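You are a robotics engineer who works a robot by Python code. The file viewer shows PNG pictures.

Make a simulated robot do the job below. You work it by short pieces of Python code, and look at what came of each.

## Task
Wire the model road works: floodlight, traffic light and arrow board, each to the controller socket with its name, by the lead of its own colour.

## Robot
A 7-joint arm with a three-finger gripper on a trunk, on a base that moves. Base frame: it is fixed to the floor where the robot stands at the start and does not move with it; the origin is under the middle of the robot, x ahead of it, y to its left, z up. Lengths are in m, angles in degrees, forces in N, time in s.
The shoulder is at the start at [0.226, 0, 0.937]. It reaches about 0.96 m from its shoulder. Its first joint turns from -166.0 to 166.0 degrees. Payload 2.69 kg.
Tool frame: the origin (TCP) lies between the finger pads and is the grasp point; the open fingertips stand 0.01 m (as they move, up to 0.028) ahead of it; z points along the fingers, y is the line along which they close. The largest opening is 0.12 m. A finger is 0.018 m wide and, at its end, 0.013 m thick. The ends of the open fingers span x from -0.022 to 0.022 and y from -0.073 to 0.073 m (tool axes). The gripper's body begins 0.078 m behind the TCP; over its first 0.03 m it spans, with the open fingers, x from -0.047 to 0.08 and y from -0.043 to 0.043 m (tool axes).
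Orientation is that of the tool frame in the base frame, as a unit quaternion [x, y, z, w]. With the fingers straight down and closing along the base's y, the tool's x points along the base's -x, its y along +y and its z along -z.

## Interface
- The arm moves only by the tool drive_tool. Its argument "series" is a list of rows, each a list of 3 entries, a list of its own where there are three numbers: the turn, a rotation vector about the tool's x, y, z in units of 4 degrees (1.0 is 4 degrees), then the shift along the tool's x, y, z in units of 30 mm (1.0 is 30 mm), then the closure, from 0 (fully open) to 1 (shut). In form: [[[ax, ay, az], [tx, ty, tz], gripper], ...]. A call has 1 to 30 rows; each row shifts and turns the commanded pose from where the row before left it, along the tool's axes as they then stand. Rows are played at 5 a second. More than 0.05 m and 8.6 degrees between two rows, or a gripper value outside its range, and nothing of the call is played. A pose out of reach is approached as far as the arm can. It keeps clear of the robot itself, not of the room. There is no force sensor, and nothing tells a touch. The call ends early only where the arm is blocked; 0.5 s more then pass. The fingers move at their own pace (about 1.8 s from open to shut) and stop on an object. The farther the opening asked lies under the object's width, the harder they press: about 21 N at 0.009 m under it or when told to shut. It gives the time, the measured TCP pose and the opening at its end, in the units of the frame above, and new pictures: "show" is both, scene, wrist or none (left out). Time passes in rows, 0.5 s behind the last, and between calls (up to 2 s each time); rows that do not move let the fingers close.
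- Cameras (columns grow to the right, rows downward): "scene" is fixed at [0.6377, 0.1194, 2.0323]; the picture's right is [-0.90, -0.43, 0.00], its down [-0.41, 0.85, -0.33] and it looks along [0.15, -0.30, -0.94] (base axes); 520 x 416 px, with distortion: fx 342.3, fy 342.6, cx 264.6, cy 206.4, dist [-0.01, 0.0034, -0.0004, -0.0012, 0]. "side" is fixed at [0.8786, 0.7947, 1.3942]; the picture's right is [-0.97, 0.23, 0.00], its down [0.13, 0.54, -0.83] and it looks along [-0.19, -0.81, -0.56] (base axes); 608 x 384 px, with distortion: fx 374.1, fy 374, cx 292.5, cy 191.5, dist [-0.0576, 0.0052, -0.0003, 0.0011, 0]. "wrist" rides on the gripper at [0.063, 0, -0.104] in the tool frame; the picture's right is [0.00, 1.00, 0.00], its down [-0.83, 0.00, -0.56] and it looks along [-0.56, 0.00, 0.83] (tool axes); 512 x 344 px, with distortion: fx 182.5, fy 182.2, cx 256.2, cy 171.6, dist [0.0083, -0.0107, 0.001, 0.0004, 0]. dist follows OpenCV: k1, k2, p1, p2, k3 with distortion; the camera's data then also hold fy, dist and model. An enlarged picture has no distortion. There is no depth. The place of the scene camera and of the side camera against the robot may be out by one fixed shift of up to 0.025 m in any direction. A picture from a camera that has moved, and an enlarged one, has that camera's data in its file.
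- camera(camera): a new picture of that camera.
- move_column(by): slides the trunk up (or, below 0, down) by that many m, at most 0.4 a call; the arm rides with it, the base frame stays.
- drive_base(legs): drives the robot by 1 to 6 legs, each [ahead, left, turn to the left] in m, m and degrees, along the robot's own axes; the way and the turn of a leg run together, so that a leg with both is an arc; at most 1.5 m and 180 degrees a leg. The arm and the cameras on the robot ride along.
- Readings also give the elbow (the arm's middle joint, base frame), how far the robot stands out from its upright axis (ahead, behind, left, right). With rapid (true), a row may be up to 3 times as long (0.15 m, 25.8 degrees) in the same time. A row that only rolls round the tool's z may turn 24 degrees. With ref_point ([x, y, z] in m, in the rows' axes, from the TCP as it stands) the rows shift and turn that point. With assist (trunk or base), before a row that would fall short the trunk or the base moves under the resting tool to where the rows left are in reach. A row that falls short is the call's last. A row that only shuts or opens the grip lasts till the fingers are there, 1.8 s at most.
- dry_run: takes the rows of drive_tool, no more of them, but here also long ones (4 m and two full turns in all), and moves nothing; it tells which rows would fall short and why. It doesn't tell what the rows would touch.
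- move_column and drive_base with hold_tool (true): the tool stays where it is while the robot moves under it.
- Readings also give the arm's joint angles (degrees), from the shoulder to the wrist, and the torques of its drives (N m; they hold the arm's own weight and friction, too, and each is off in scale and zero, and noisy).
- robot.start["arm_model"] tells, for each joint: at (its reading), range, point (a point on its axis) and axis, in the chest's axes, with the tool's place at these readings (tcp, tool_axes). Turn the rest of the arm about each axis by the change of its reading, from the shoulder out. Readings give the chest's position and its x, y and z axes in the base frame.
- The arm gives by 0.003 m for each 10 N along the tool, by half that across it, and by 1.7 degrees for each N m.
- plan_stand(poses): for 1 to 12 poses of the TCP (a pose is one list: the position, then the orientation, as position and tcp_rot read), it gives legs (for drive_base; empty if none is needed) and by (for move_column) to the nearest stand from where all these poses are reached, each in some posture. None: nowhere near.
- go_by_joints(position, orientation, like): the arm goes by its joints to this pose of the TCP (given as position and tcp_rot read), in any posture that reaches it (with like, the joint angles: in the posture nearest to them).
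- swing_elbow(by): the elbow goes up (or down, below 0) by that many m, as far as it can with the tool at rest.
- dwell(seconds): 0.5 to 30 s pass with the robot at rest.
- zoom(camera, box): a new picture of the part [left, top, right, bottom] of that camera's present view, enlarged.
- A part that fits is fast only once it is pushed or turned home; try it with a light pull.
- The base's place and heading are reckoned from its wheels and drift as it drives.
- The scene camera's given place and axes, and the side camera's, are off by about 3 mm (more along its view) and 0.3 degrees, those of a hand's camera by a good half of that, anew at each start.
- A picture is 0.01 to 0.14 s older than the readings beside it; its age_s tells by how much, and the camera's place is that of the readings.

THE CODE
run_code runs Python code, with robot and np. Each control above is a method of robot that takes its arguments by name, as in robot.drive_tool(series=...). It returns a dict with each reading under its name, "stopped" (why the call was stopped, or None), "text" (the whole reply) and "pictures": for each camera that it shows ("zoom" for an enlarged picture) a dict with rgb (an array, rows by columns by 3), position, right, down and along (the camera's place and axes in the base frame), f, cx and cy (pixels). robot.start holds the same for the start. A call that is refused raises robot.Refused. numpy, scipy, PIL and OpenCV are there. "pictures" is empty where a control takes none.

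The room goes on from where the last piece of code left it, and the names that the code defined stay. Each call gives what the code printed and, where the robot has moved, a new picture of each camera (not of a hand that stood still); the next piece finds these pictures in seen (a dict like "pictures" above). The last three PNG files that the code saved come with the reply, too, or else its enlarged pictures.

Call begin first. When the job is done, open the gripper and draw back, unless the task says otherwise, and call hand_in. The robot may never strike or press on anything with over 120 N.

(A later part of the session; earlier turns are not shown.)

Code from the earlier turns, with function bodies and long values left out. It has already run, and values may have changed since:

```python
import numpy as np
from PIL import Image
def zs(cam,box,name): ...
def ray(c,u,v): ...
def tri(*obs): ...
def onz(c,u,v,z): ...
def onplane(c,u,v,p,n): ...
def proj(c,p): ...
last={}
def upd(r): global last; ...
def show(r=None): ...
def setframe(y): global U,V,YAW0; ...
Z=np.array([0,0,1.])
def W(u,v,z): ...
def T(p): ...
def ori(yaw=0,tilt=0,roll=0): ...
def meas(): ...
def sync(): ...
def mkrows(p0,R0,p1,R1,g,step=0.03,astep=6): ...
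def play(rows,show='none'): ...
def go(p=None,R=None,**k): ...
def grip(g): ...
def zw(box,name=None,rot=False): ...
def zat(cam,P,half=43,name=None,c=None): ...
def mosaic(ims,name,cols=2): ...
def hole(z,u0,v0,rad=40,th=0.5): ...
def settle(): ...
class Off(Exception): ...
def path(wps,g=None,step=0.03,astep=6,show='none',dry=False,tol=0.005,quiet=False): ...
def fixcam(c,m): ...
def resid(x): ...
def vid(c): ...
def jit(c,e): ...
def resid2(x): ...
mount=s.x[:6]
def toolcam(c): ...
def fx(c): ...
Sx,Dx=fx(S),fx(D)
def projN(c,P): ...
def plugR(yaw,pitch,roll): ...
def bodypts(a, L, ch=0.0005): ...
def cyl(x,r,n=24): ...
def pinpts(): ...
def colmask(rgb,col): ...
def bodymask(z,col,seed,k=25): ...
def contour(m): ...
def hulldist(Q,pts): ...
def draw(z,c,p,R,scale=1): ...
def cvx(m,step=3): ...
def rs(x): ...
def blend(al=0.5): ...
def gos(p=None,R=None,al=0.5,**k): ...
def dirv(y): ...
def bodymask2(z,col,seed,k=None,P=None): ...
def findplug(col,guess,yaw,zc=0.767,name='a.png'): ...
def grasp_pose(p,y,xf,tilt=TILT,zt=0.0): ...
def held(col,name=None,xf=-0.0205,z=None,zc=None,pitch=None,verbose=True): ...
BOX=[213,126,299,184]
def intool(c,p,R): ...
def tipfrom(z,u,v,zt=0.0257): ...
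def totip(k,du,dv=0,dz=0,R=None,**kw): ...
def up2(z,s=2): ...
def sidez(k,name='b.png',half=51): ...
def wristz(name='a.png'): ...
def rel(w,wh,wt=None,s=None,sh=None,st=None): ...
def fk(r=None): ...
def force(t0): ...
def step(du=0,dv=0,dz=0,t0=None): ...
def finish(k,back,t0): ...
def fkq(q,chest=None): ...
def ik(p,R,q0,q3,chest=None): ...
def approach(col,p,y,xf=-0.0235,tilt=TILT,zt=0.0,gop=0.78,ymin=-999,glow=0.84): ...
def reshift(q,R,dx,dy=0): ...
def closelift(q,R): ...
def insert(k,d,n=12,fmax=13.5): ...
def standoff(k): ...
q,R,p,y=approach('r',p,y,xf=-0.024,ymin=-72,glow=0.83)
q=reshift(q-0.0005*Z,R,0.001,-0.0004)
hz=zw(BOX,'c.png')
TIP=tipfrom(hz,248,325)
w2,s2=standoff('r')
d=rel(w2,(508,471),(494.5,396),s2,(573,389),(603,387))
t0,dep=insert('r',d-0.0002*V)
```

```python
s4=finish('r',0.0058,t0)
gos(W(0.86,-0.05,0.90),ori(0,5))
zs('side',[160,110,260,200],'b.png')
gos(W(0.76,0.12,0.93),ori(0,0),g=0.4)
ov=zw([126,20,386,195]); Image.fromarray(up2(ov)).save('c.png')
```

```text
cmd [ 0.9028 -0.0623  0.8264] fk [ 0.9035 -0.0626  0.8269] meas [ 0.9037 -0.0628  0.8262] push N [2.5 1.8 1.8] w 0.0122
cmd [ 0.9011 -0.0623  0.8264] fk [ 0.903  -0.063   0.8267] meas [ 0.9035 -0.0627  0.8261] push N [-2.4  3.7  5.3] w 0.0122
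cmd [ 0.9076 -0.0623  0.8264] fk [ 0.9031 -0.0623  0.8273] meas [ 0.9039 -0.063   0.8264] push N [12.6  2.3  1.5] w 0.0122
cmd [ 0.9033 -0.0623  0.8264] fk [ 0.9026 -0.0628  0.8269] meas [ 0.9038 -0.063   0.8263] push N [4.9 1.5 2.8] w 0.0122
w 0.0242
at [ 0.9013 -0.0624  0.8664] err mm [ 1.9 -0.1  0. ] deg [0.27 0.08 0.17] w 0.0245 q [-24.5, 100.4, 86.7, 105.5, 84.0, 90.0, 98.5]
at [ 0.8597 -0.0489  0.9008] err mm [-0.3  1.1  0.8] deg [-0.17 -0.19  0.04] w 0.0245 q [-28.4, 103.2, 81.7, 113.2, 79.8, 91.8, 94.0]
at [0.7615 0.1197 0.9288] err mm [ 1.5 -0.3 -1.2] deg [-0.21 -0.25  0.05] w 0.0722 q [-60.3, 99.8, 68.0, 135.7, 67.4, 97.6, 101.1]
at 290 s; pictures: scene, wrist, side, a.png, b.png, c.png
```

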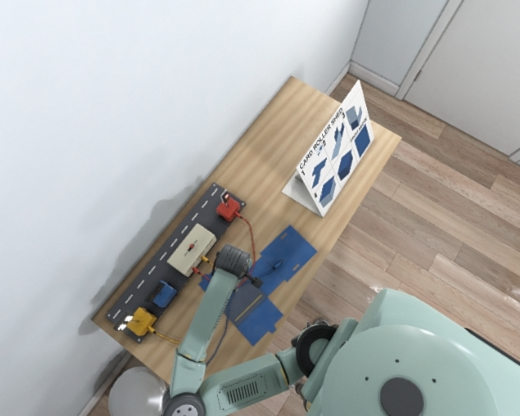

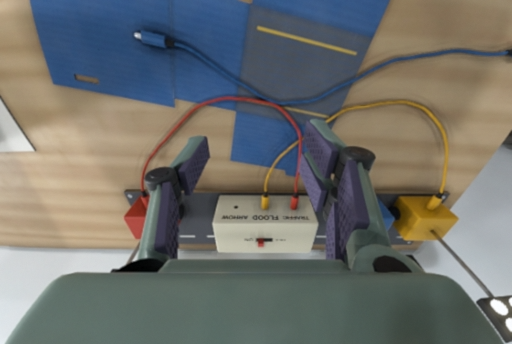

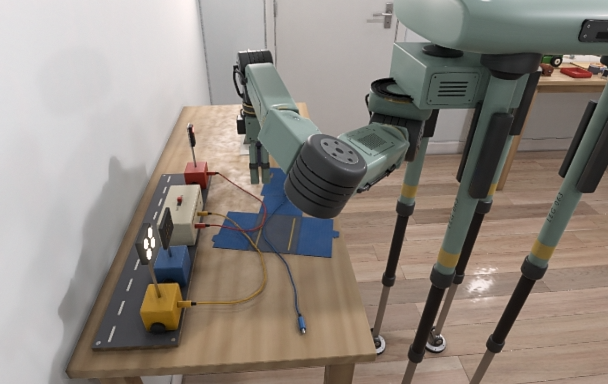

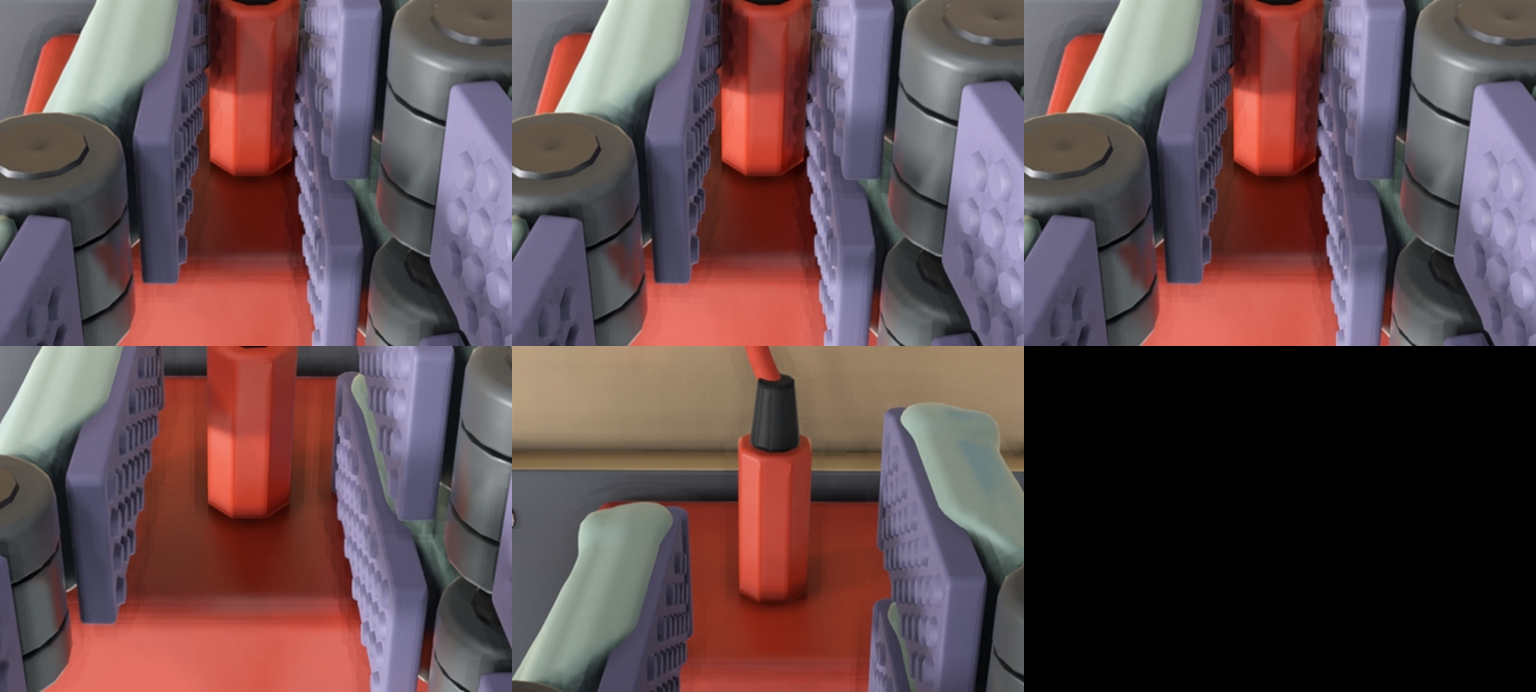

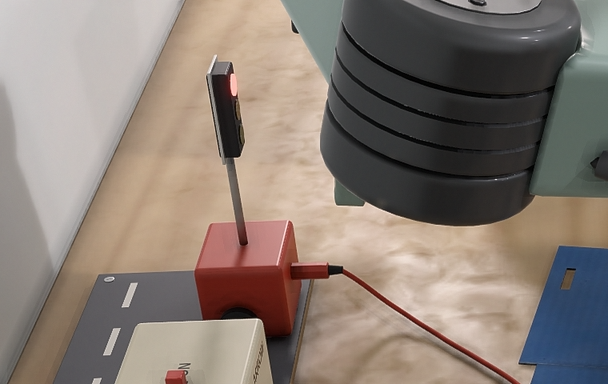

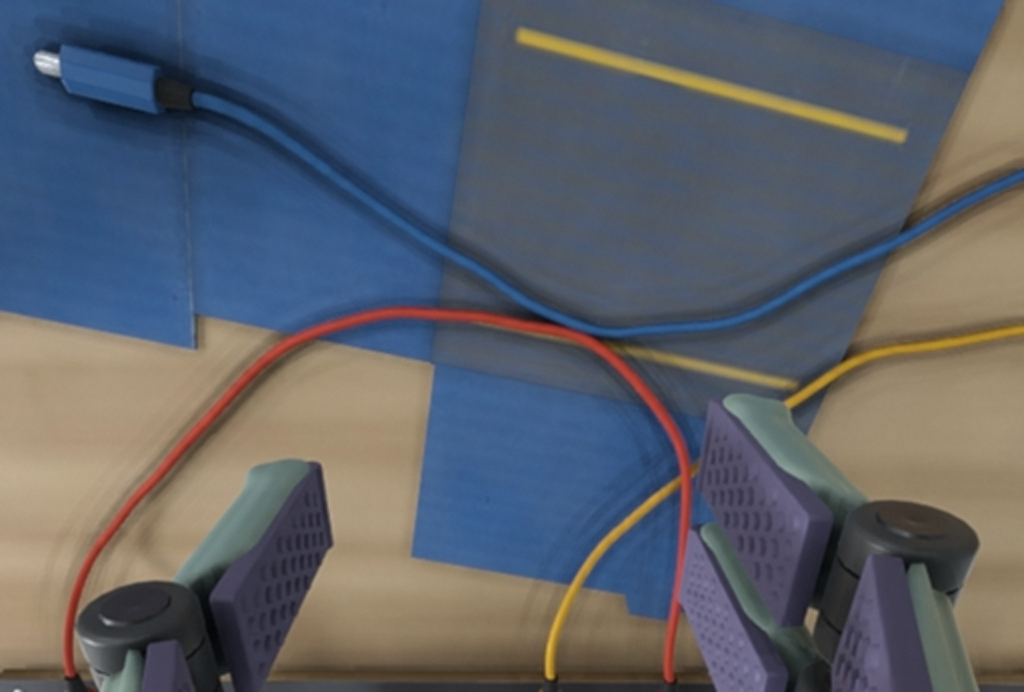

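```python
co=fixcam(ov,mount)
fr=onz(co,62/2,65/2,0.769); bk=onz(co,158/2,91/2,0.769); dd=T(fr-bk); y=np.degrees(np.arctan2(dd[1],dd[0])); p=fr
print(T(fr),T(bk),y)
q,R=grasp_pose(p,y,-0.0235,zt=0.002)
print(ik(q,R,np.array([-36,100,92,143,86,80,170.]),92))
gos(W(0.70,0.02,0.87),ori(-85,5),g=0.76)
zb=zat('wrist',p-0.013*dirv(y)); Image.fromarray(up2(zb)).save('a.png')
```

```text
[ 0.6858 -0.0151  0.769 ] [0.6919 0.0117 0.769 ] -102.84809009640257
(array([-42.1641,  95.1697,  92.    , 145.965 ,  88.8285,  79.5987,
       179.1852]), np.float64(6.68575665023685e-27), array([0.7465, 0.3865, 1.0587]))
at [0.7007 0.0195 0.8684] err mm [ 0.7 -0.5 -1.6] deg [-0.06  0.3  -0.23] w 0.0291 q [-42.3, 88.2, 73.1, 144.4, 78.5, 96.4, 162.4]
at 294 s; pictures: scene, wrist, side, a.png
```

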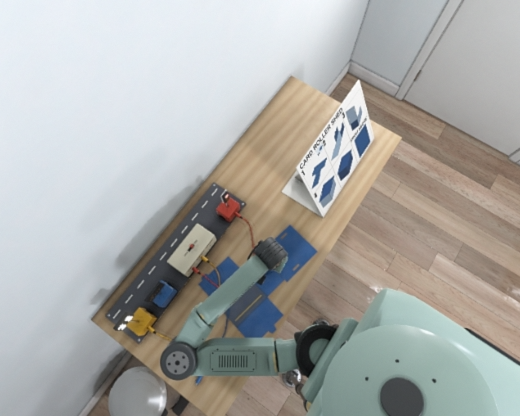

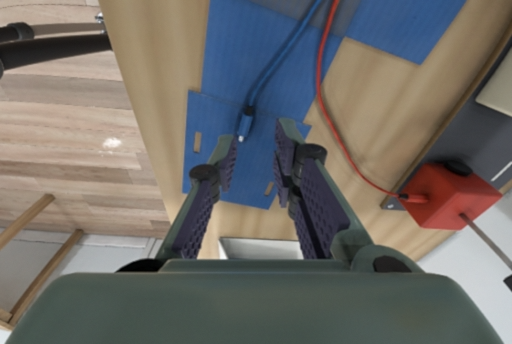

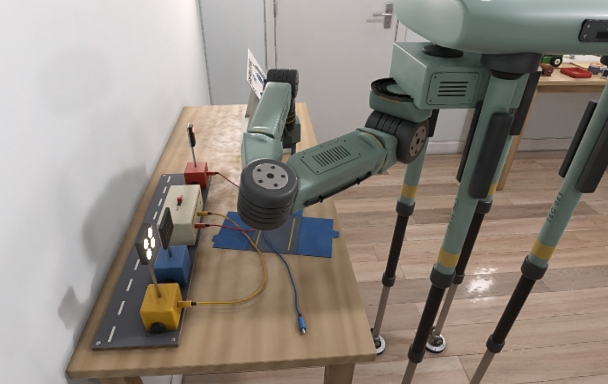

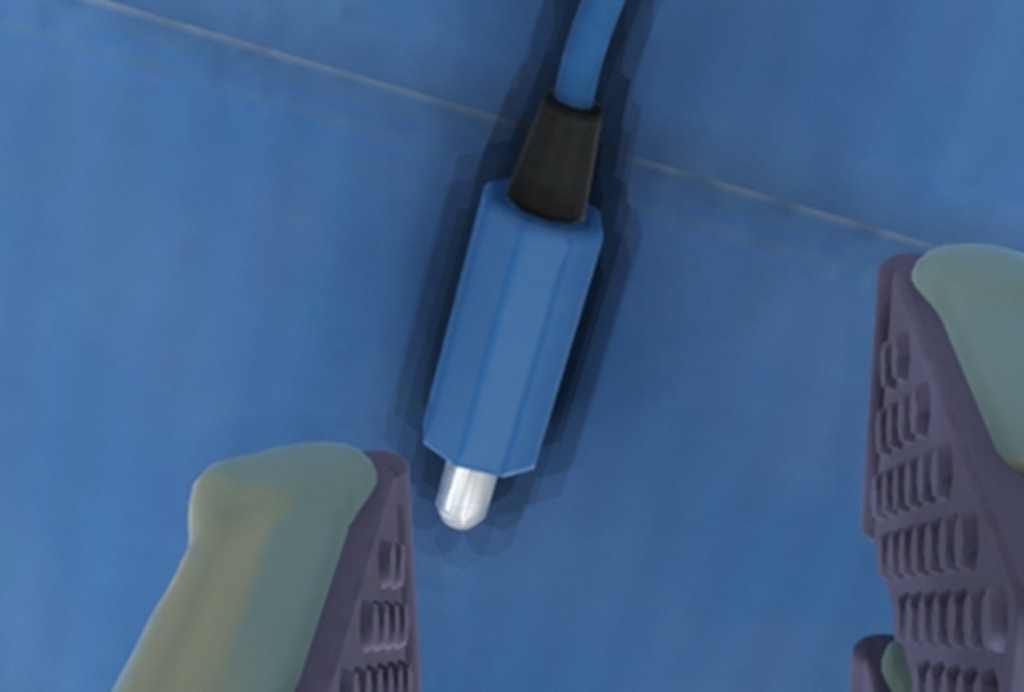

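```python
cb=fixcam(zb,mount)
tp=onz(cb,460/2,520/2,0.769); rl=onz(cb,576/2,100/2,0.769); dd=T(tp-rl); y=np.degrees(np.arctan2(dd[1],dd[0])); print(np.linalg.norm(dd),y)
p=tp-0.009*dirv(y); print(T(p))
yt=-92.5
q,R=grasp_pose(p-0.013*dirv(y)+0.013*dirv(yt),yt,-0.0235,zt=0.002)
print(ik(q,R,np.array(last['joint angles']),85))
gos(q+0.05*Z,R,g=0.79)
gos(q+0.016*Z,R,step=0.015)
zb2=zw(BOX,'c.png')
go(q+0.007*Z,R,g=0.82); print(last['joint torques'])
hz=zw(BOX,'b.png')
```

```text
0.04551958342578296 -101.45907841440041
[ 0.6869 -0.0141  0.769 ]
(array([-41.8191,  72.2278,  85.    , 146.8865,  96.8206, 102.6042,
       169.3674]), np.float64(1.132782135362374e-16), array([0.7366, 0.3749, 0.9207]))
at [0.6903 0.0111 0.8416] err mm [ 0.2 -0.1  0.5] deg [-0.14  0.05 -0.13] w 0.0253 q [-40.9, 86.1, 78.3, 146.0, 83.6, 94.8, 167.3]
at [0.6904 0.0122 0.8075] err mm [0.4 1.  0.4] deg [-0.13  0.06 -0.04] w 0.0253 q [-42.0, 84.0, 84.8, 146.7, 90.0, 92.8, 168.0]
at [0.689  0.0097 0.8001] err mm [-1.1 -1.5  2. ] deg [-0.13  0.06 -0.04] w 0.0212 q [-42.0, 83.5, 86.6, 146.8, 91.8, 92.3, 168.0]
[-0.16, 11.48, -7.28, 1.02, -0.11, -0.07, 0.3]
at 297 s; pictures: scene, wrist, side, c.png, b.png
```

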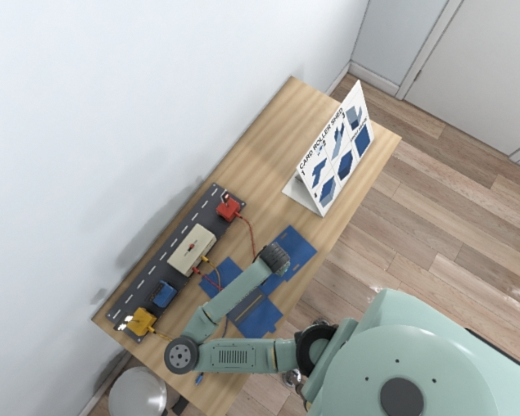

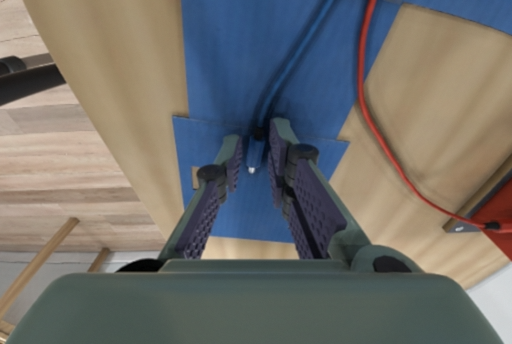

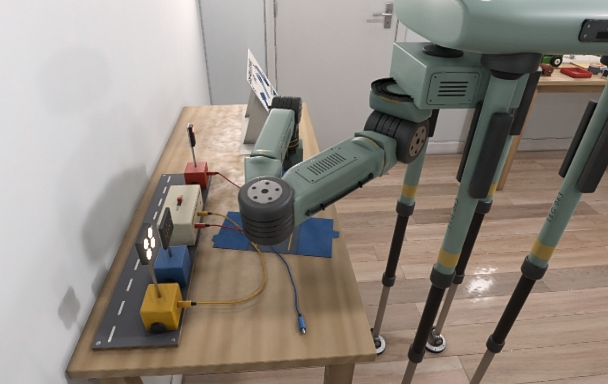

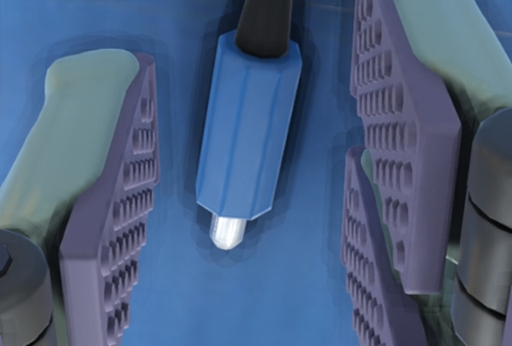

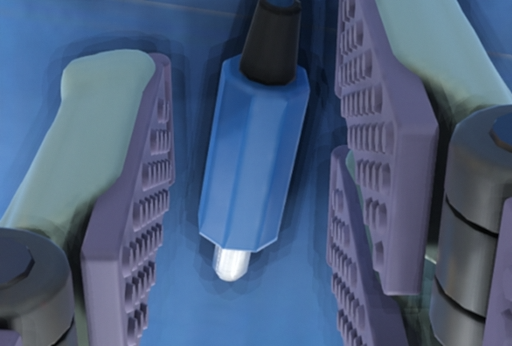

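```python
dv_=R.apply([0.0018,0,0]); dv_[2]=0; q=q+dv_
print(go(q-0.001*Z,R,dry=True))
for dz in (0.004,0.002,0.0005,-0.0007):
    go(q+dz*Z,R); print(last['joint torques'])
hz=zw(BOX,'b.png')
```

```text
every row is in reach
at [0.6919 0.0111 0.7956] err mm [ 1.8 -1.9  0.5] deg [-0.13  0.06 -0.04] w 0.0212 q [-42.4, 83.3, 87.5, 146.7, 92.6, 92.0, 168.4]
[-0.26, 10.98, -7.35, 1.2, -0.1, -0.09, 0.24]
at [0.69   0.011  0.7926] err mm [-0.1 -2.  -0.5] deg [-0.13  0.06 -0.04] w 0.0212 q [-42.3, 83.2, 87.9, 146.8, 93.0, 91.8, 168.2]
[-0.13, 11.62, -7.29, 1.41, -0.05, -0.05, 0.27]
at [0.6898 0.0107 0.7924] err mm [-0.3 -2.2  0.8] deg [-0.13  0.06 -0.04] w 0.0212 q [-42.4, 83.2, 88.2, 146.8, 93.3, 91.8, 168.4]
[0.37, 11.24, -7.06, 1.53, -0.12, -0.08, 0.28]
at [0.6898 0.0107 0.7923] err mm [-0.3 -2.2  1.9] deg [-0.13 -0.11 -0.12] w 0.0212 q [-42.4, 83.2, 88.2, 146.8, 93.3, 91.7, 168.4]
[-0.53, 10.74, -6.11, 1.29, -0.08, -0.14, 0.35]
at 300 s; pictures: scene, wrist, side, b.png
```

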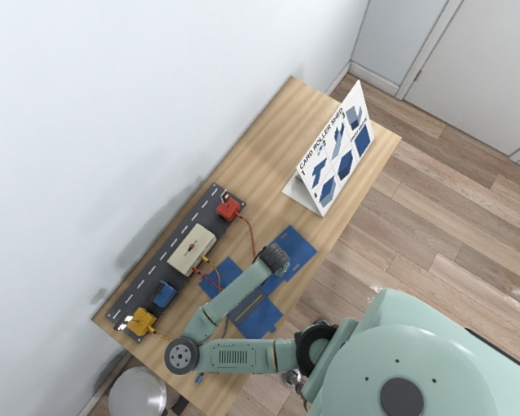

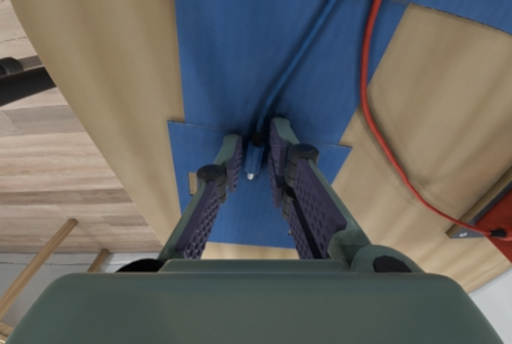

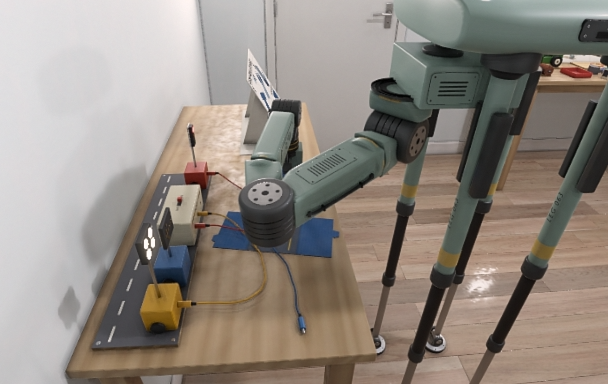

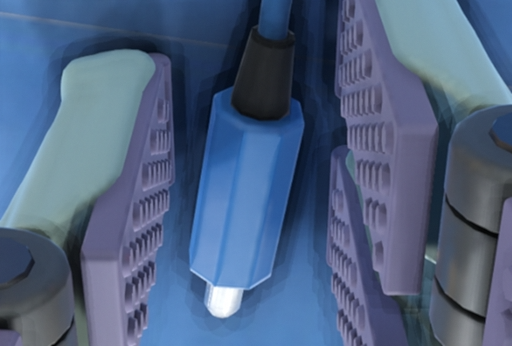

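```python
q=reshift(q,R,0.0008,-0.0007)
closelift(q,R)
```

```text
at [0.6907 0.0116 0.7915] err mm [ 1.2 -2.2  1.1] deg [ 0.34  0.25 -0.05] w 0.0209 q [-42.2, 83.3, 88.2, 146.6, 92.9, 91.9, 168.3]
[-0.41, 11.1, -6.46, 1.41, 0.01, -0.11, 0.24]
w 0.0124
0.0124 [0.32, 10.6, -6.52, 1.43, -0.27, -0.11, 0.34]
at [0.6899 0.0115 0.7951] err mm [ 0.5 -2.3 -0. ] deg [ 0.34  0.25 -0.05] w 0.0124 q [-42.1, 83.6, 87.5, 146.6, 92.2, 92.1, 168.2]
at [0.6883 0.0134 0.8301] err mm [-1.2 -0.4 -1. ] deg [-0.13 -0.1   0.04] w 0.0124 q [-41.8, 86.0, 80.2, 146.8, 85.3, 93.7, 167.5]
at 304 s; pictures: scene, wrist, side, a.png
```

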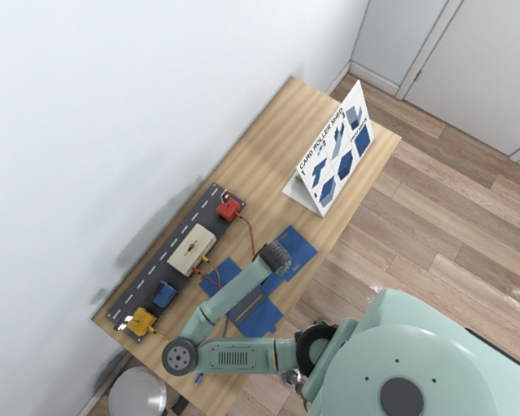

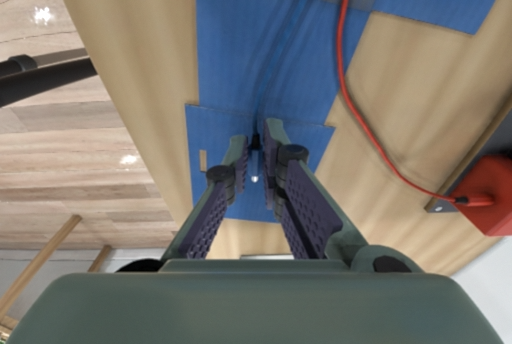

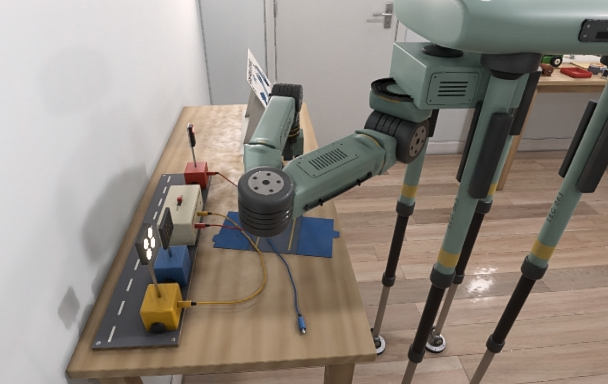

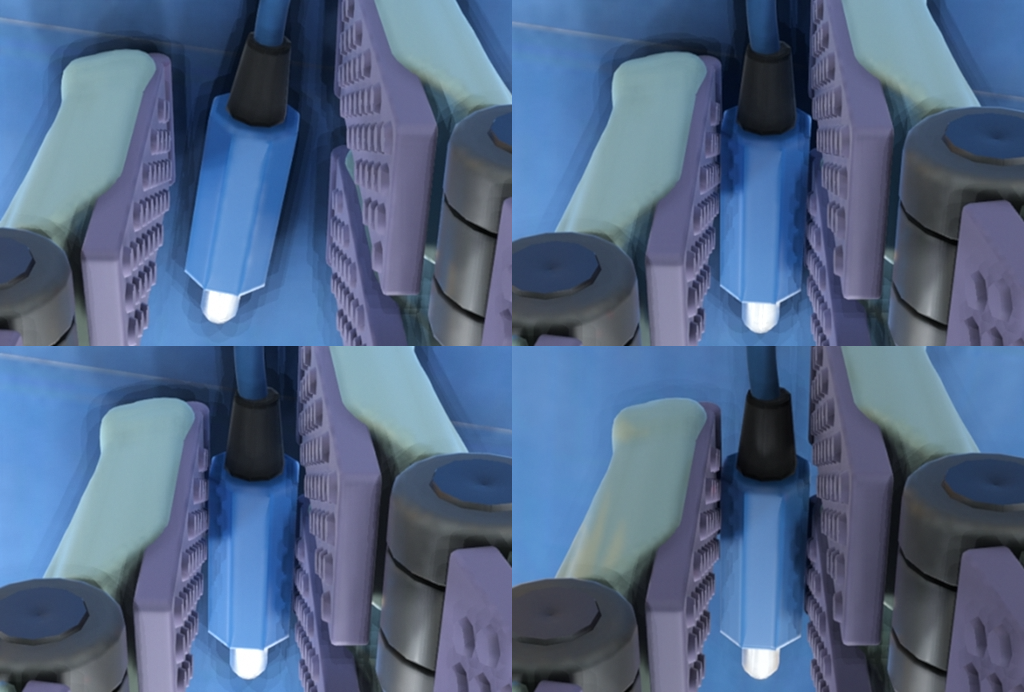

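```python
gos(W(0.71,0.01,0.92),ori(-80,5),step=0.015,astep=4)
gos(W(0.82,0.02,0.92),ori(-30,5),step=0.012,astep=4)
gos(W(0.86,0.05,0.89),ori(0,5),step=0.012,astep=4)
gos(W(0.865,0.086,0.85),ori(0,5),step=0.012,astep=4)
hz=zw(BOX,'c.png')
```

```text
at [0.7092 0.0086 0.9218] err mm [-0.8 -1.4  1.8] deg [-0.1  -0.05  0.14] w 0.0124 q [-39.6, 93.7, 65.5, 139.6, 70.7, 98.0, 157.0]
at [0.8191 0.0192 0.9195] err mm [-0.9 -0.8 -0.5] deg [ 0.51 -0.08  0.19] w 0.0124 q [-41.2, 99.2, 73.5, 125.1, 77.2, 95.6, 124.0]
at [0.859  0.0503 0.8905] err mm [-1.   0.3  0.5] deg [-0.19  0.16 -0.19] w 0.0124 q [-44.3, 99.2, 79.5, 121.6, 81.4, 92.8, 101.9]
at [0.8655 0.0859 0.8497] err mm [ 0.5 -0.1 -0.3] deg [-0.19  0.04  0.04] w 0.0124 q [-49.9, 96.0, 83.9, 123.8, 86.3, 90.2, 105.6]
at 316 s; pictures: scene, wrist, side, c.png
```

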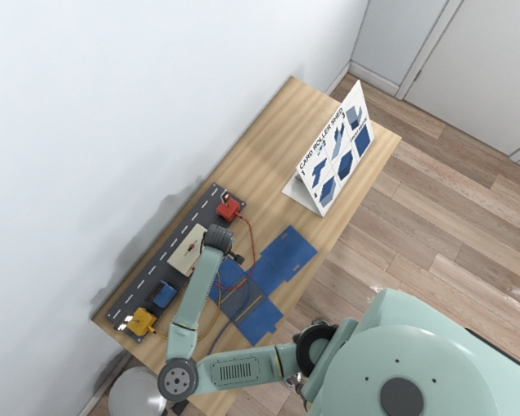

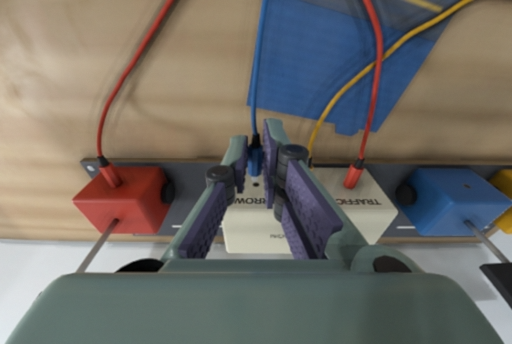

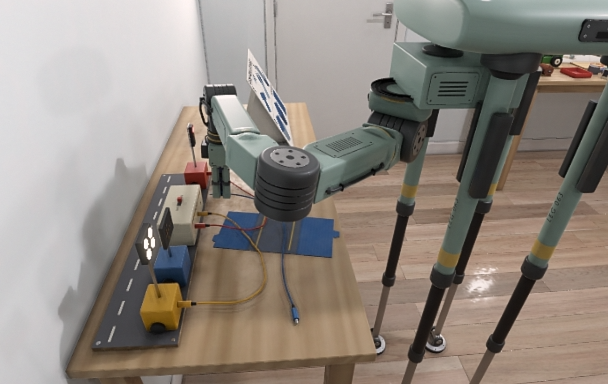

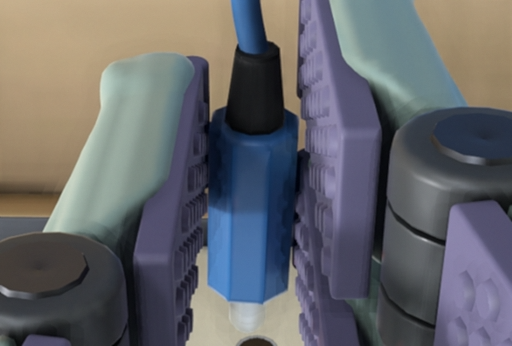

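```python
TIP=tipfrom(hz,246.5,333); print(TIP*1000)
w2,s2=standoff('A')
```

```text
[-34.3155  -0.5998  25.7   ]
at [0.8728 0.0866 0.8261] err mm [1.2 0.2 0.2] deg [-0.19  0.04  0.04] w 0.0124 q [-49.7, 94.4, 87.0, 123.0, 89.3, 88.5, 106.4]
at [0.882  0.0863 0.8254] err mm [-1.6 -0.1 -0.5] deg [ 0.17 -0.16  0.05] w 0.0124 q [-48.9, 94.5, 87.4, 121.3, 89.8, 88.4, 107.3]
[483.6068 495.858 ] [493.     412.6014]
at 322 s; pictures: scene, wrist, side, a.png, b.png
```

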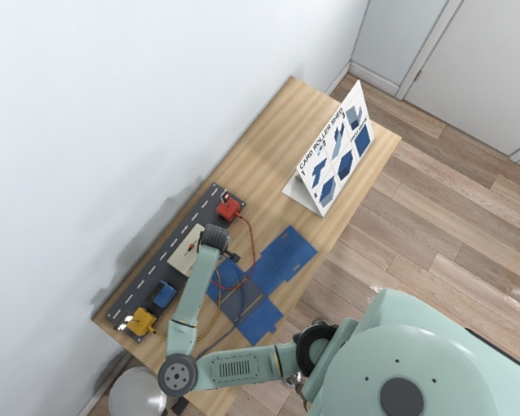

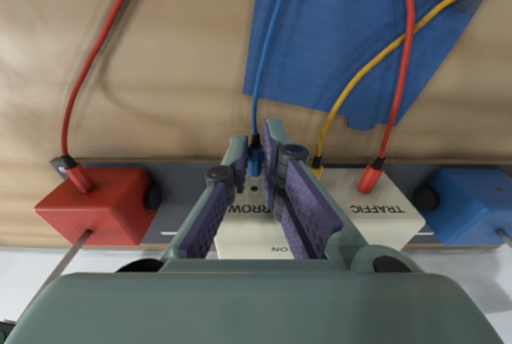

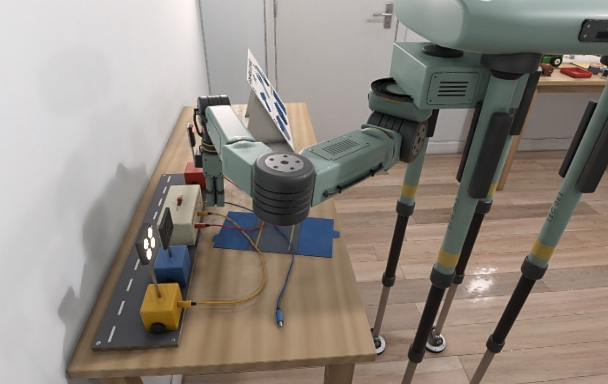

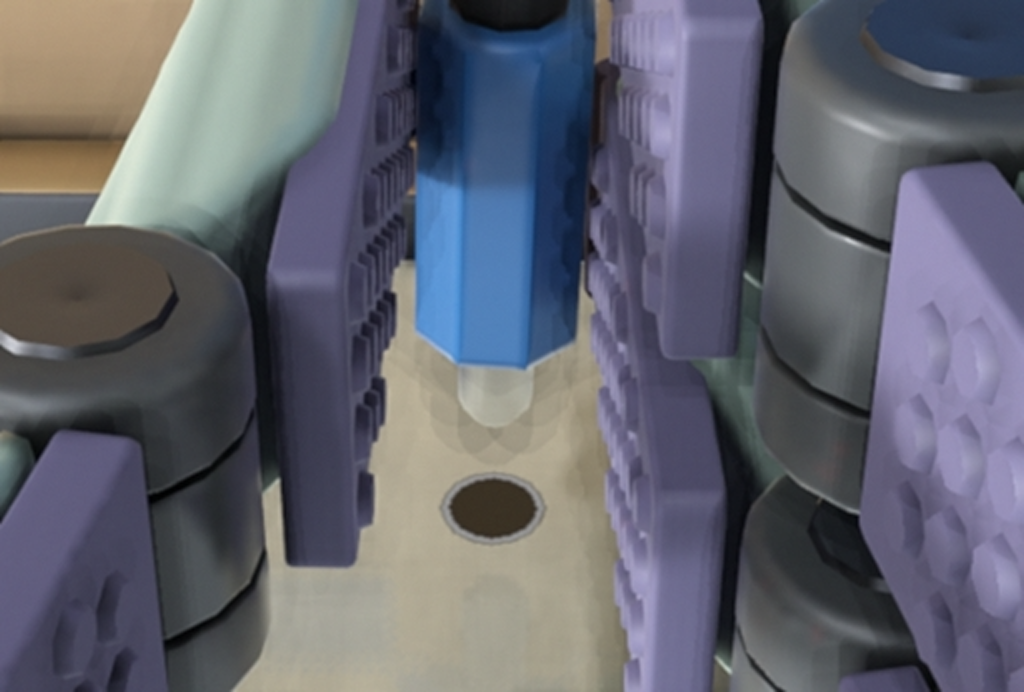

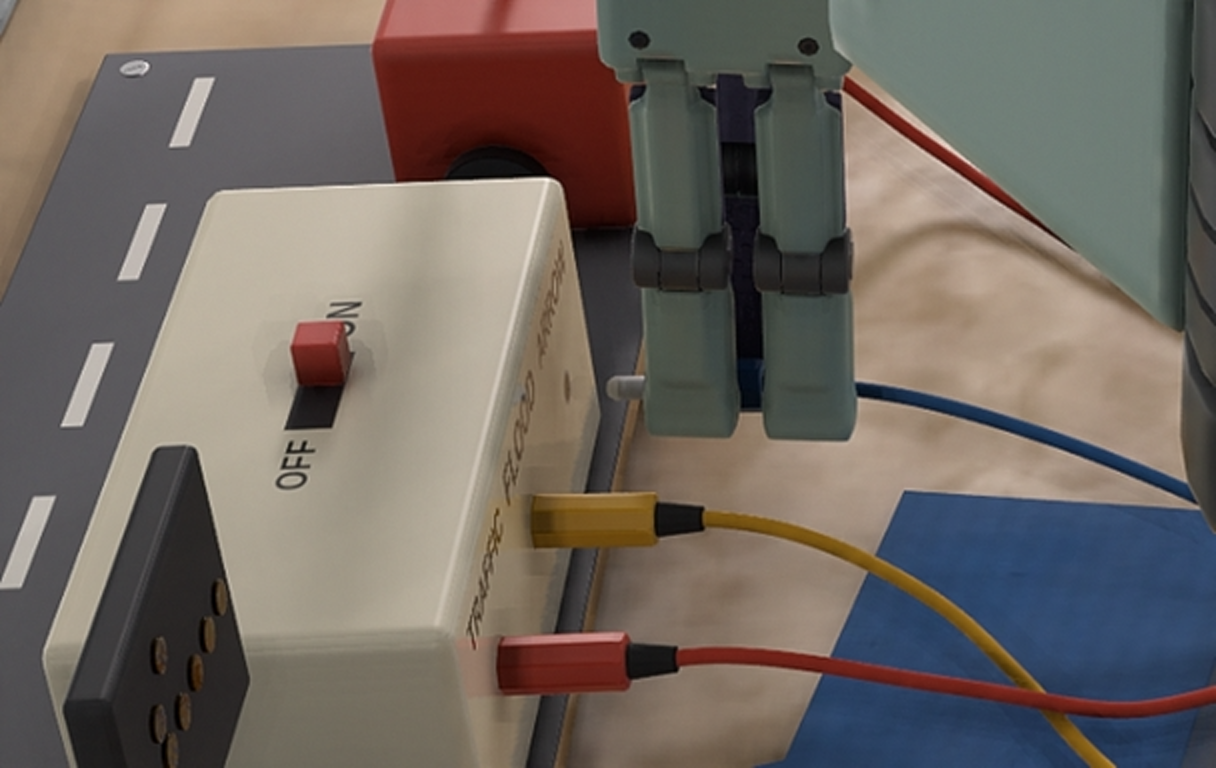

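```python
d=rel(w2,(493,508),(495,412),s2,(567,388),(607,387))
t0,dep=insert('A',d-0.0002*V)
```

```text
hole - tip mm [ 9.2605 -0.144   0.6712] res [ 0.1556 -0.4715 -1.0136 -1.0076]
cmd [0.8889 0.0861 0.8266] fk [0.8883 0.086  0.8258] meas [0.8882 0.0866 0.8249] w 0.0124
cmd [0.8909 0.0861 0.8266] fk [0.8905 0.0871 0.826 ] meas [0.8902 0.0873 0.8249] push N [ 0.3 -0.5 -1. ] w 0.0124
cmd [0.8929 0.0861 0.8266] fk [0.892  0.0857 0.8262] meas [0.8916 0.0872 0.8255] push N [ 0.9 -2.   1. ] w 0.0124
cmd [0.8949 0.0861 0.8266] fk [0.8942 0.0859 0.8261] meas [0.8947 0.0865 0.826 ] push N [ 3.  -2.6 -1.7] w 0.0124
cmd [0.8969 0.0861 0.8266] fk [0.8958 0.0864 0.8263] meas [0.895  0.0864 0.8261] push N [ 4.6 -2.5 -1. ] w 0.0124
cmd [0.8984 0.0861 0.8266] fk [0.8959 0.0857 0.8264] meas [0.8968 0.0867 0.8252] push N [ 6.7 -2.9 -2.1] w 0.0124
cmd [0.8999 0.0861 0.8266] fk [0.8971 0.0862 0.8268] meas [0.8956 0.0875 0.8266] push N [ 7.9 -3.8  0.8] w 0.0124
cmd [0.9014 0.0861 0.8266] fk [0.8978 0.0857 0.8271] meas [0.8977 0.0874 0.8265] push N [10.1 -3.7  0.5] w 0.0124
cmd [0.9029 0.0861 0.8266] fk [0.8993 0.0861 0.8262] meas [0.8981 0.0862 0.826 ] push N [ 8.2 -3.1 -0.2] w 0.0124
cmd [0.9044 0.0861 0.8266] fk [0.9012 0.0857 0.8265] meas [0.9021 0.087  0.8276] push N [ 8.5 -3.1 -0.6] w 0.0124
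cmd [0.9059 0.0861 0.8266] fk [0.9019 0.0867 0.8261] meas [0.9023 0.0869 0.8276] push N [12.4 -3.5 -2. ] w 0.0124
cmd [0.9074 0.0861 0.8266] fk [0.9017 0.0852 0.8268] meas [0.9024 0.0869 0.8277] push N [15.1 -3.6 -1.2] w 0.0124
commanded depth mm 14.5
at 329 s; pictures: scene, wrist, side, a.png, b.png
```

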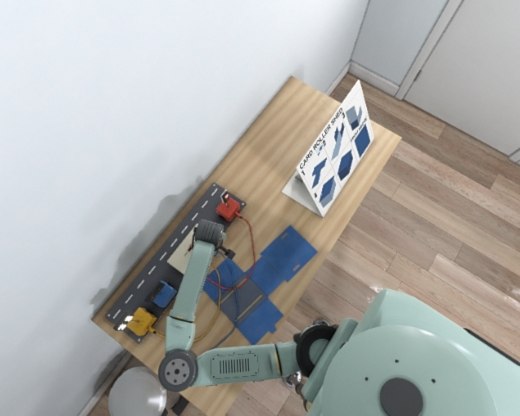

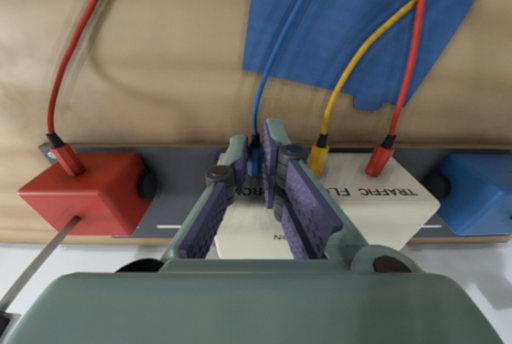

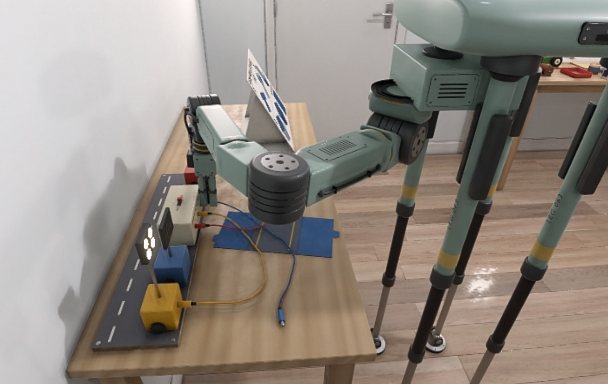

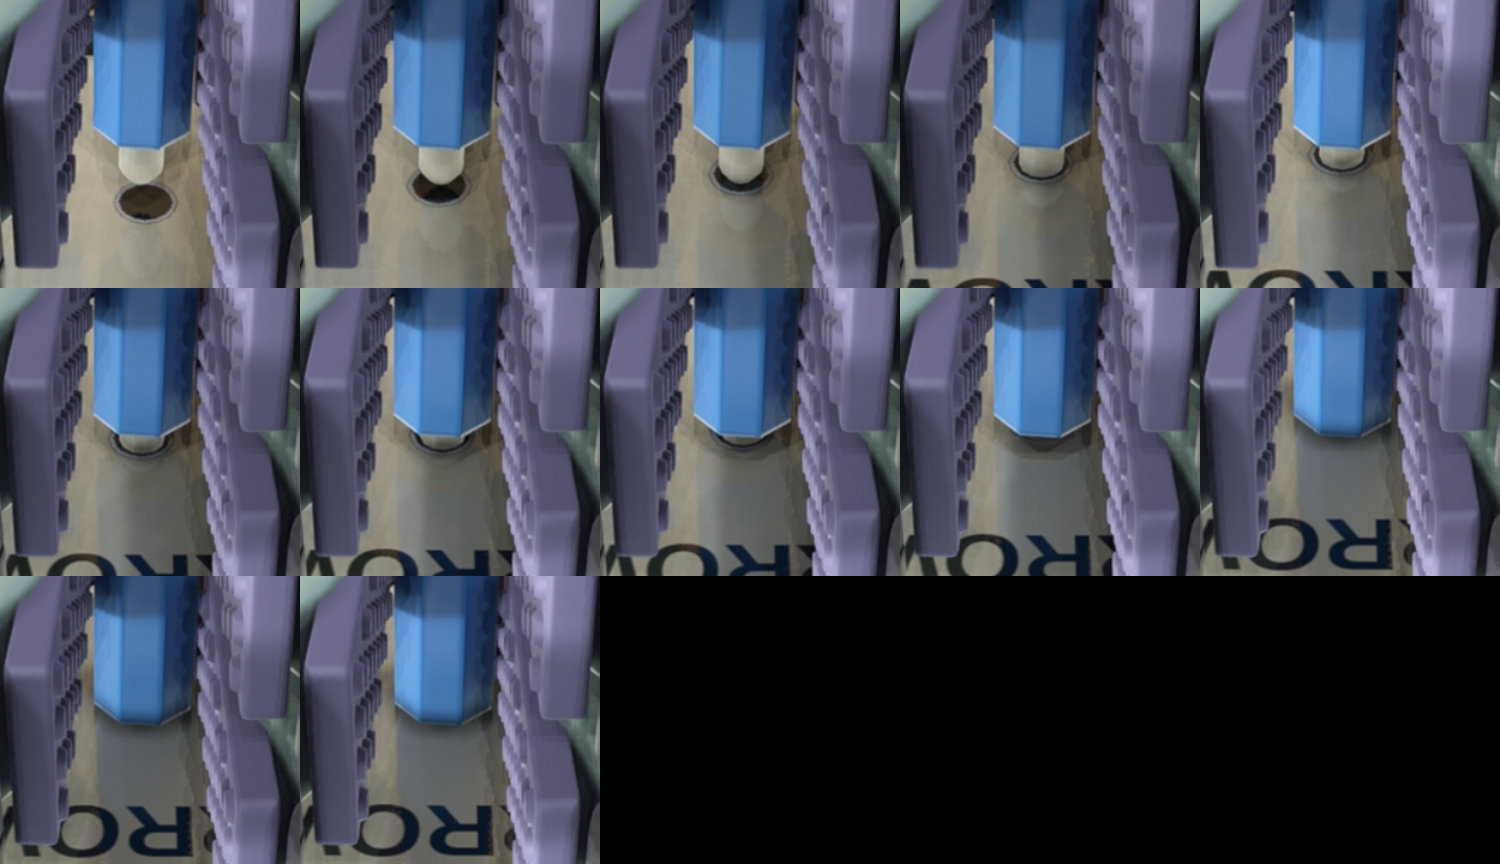

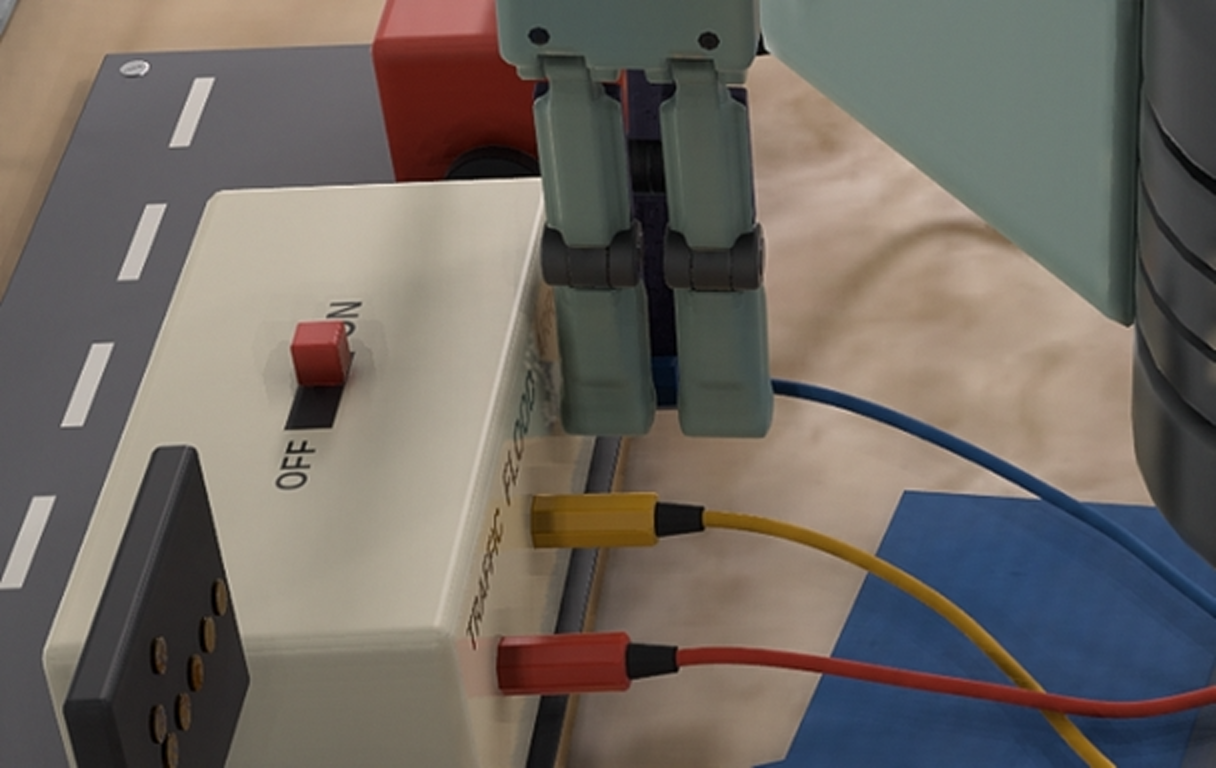

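```python
s4=finish('A',0.0057,t0)
gos(W(0.86,0.09,0.90),ori(0,5))
g0=onz(Dx,281,318,0.767); print(T(g0))
gos(np.r_[g0[:2],0.87],ori(90,5),step=0.04)
p,y=findplug('b',g0,95,name='c.png')
```

```text
cmd [0.9017 0.0861 0.8266] fk [0.9004 0.0864 0.8252] meas [0.9021 0.0868 0.8273] push N [-1.2 -1.8  0.5] w 0.0124
cmd [0.9    0.0861 0.8266] fk [0.9    0.0859 0.8249] meas [0.902  0.0869 0.8272] push N [-6.9 -1.1  3.2] w 0.0124
cmd [0.9064 0.0861 0.8266] fk [0.9022 0.0875 0.8259] meas [0.9023 0.087  0.8276] push N [10.5 -2.7 -2. ] w 0.0124
cmd [0.9022 0.0861 0.8266] fk [0.9015 0.0881 0.8249] meas [0.9023 0.087  0.8275] push N [ 0.7 -0.8  1.4] w 0.0124
w 0.0246
at [0.8972 0.0868 0.866 ] err mm [-1.   0.8 -0.6] deg [0.14 0.18 0.16] w 0.0246 q [-47.6, 97.4, 82.6, 117.0, 84.7, 91.6, 109.9]
at [0.8584 0.0899 0.899 ] err mm [-1.6 -0.1 -1. ] deg [0.15 0.07 0.17] w 0.0246 q [-50.8, 99.8, 77.2, 123.0, 79.6, 93.8, 106.3]
[0.7289 0.4426 0.767 ]
at [0.7319 0.4413 0.8708] err mm [ 2.9 -1.3  0.8] deg [-0.01 -0.33 -0.27] w 0.0246 q [-107.1, 95.5, 79.6, 128.4, 84.0, 96.3, 68.3]
plug front [0.7271 0.4527 0.767 ] yaw 95.7 rms 0.67
at 340 s; pictures: scene, wrist, side, a.png, b.png, c.png
```

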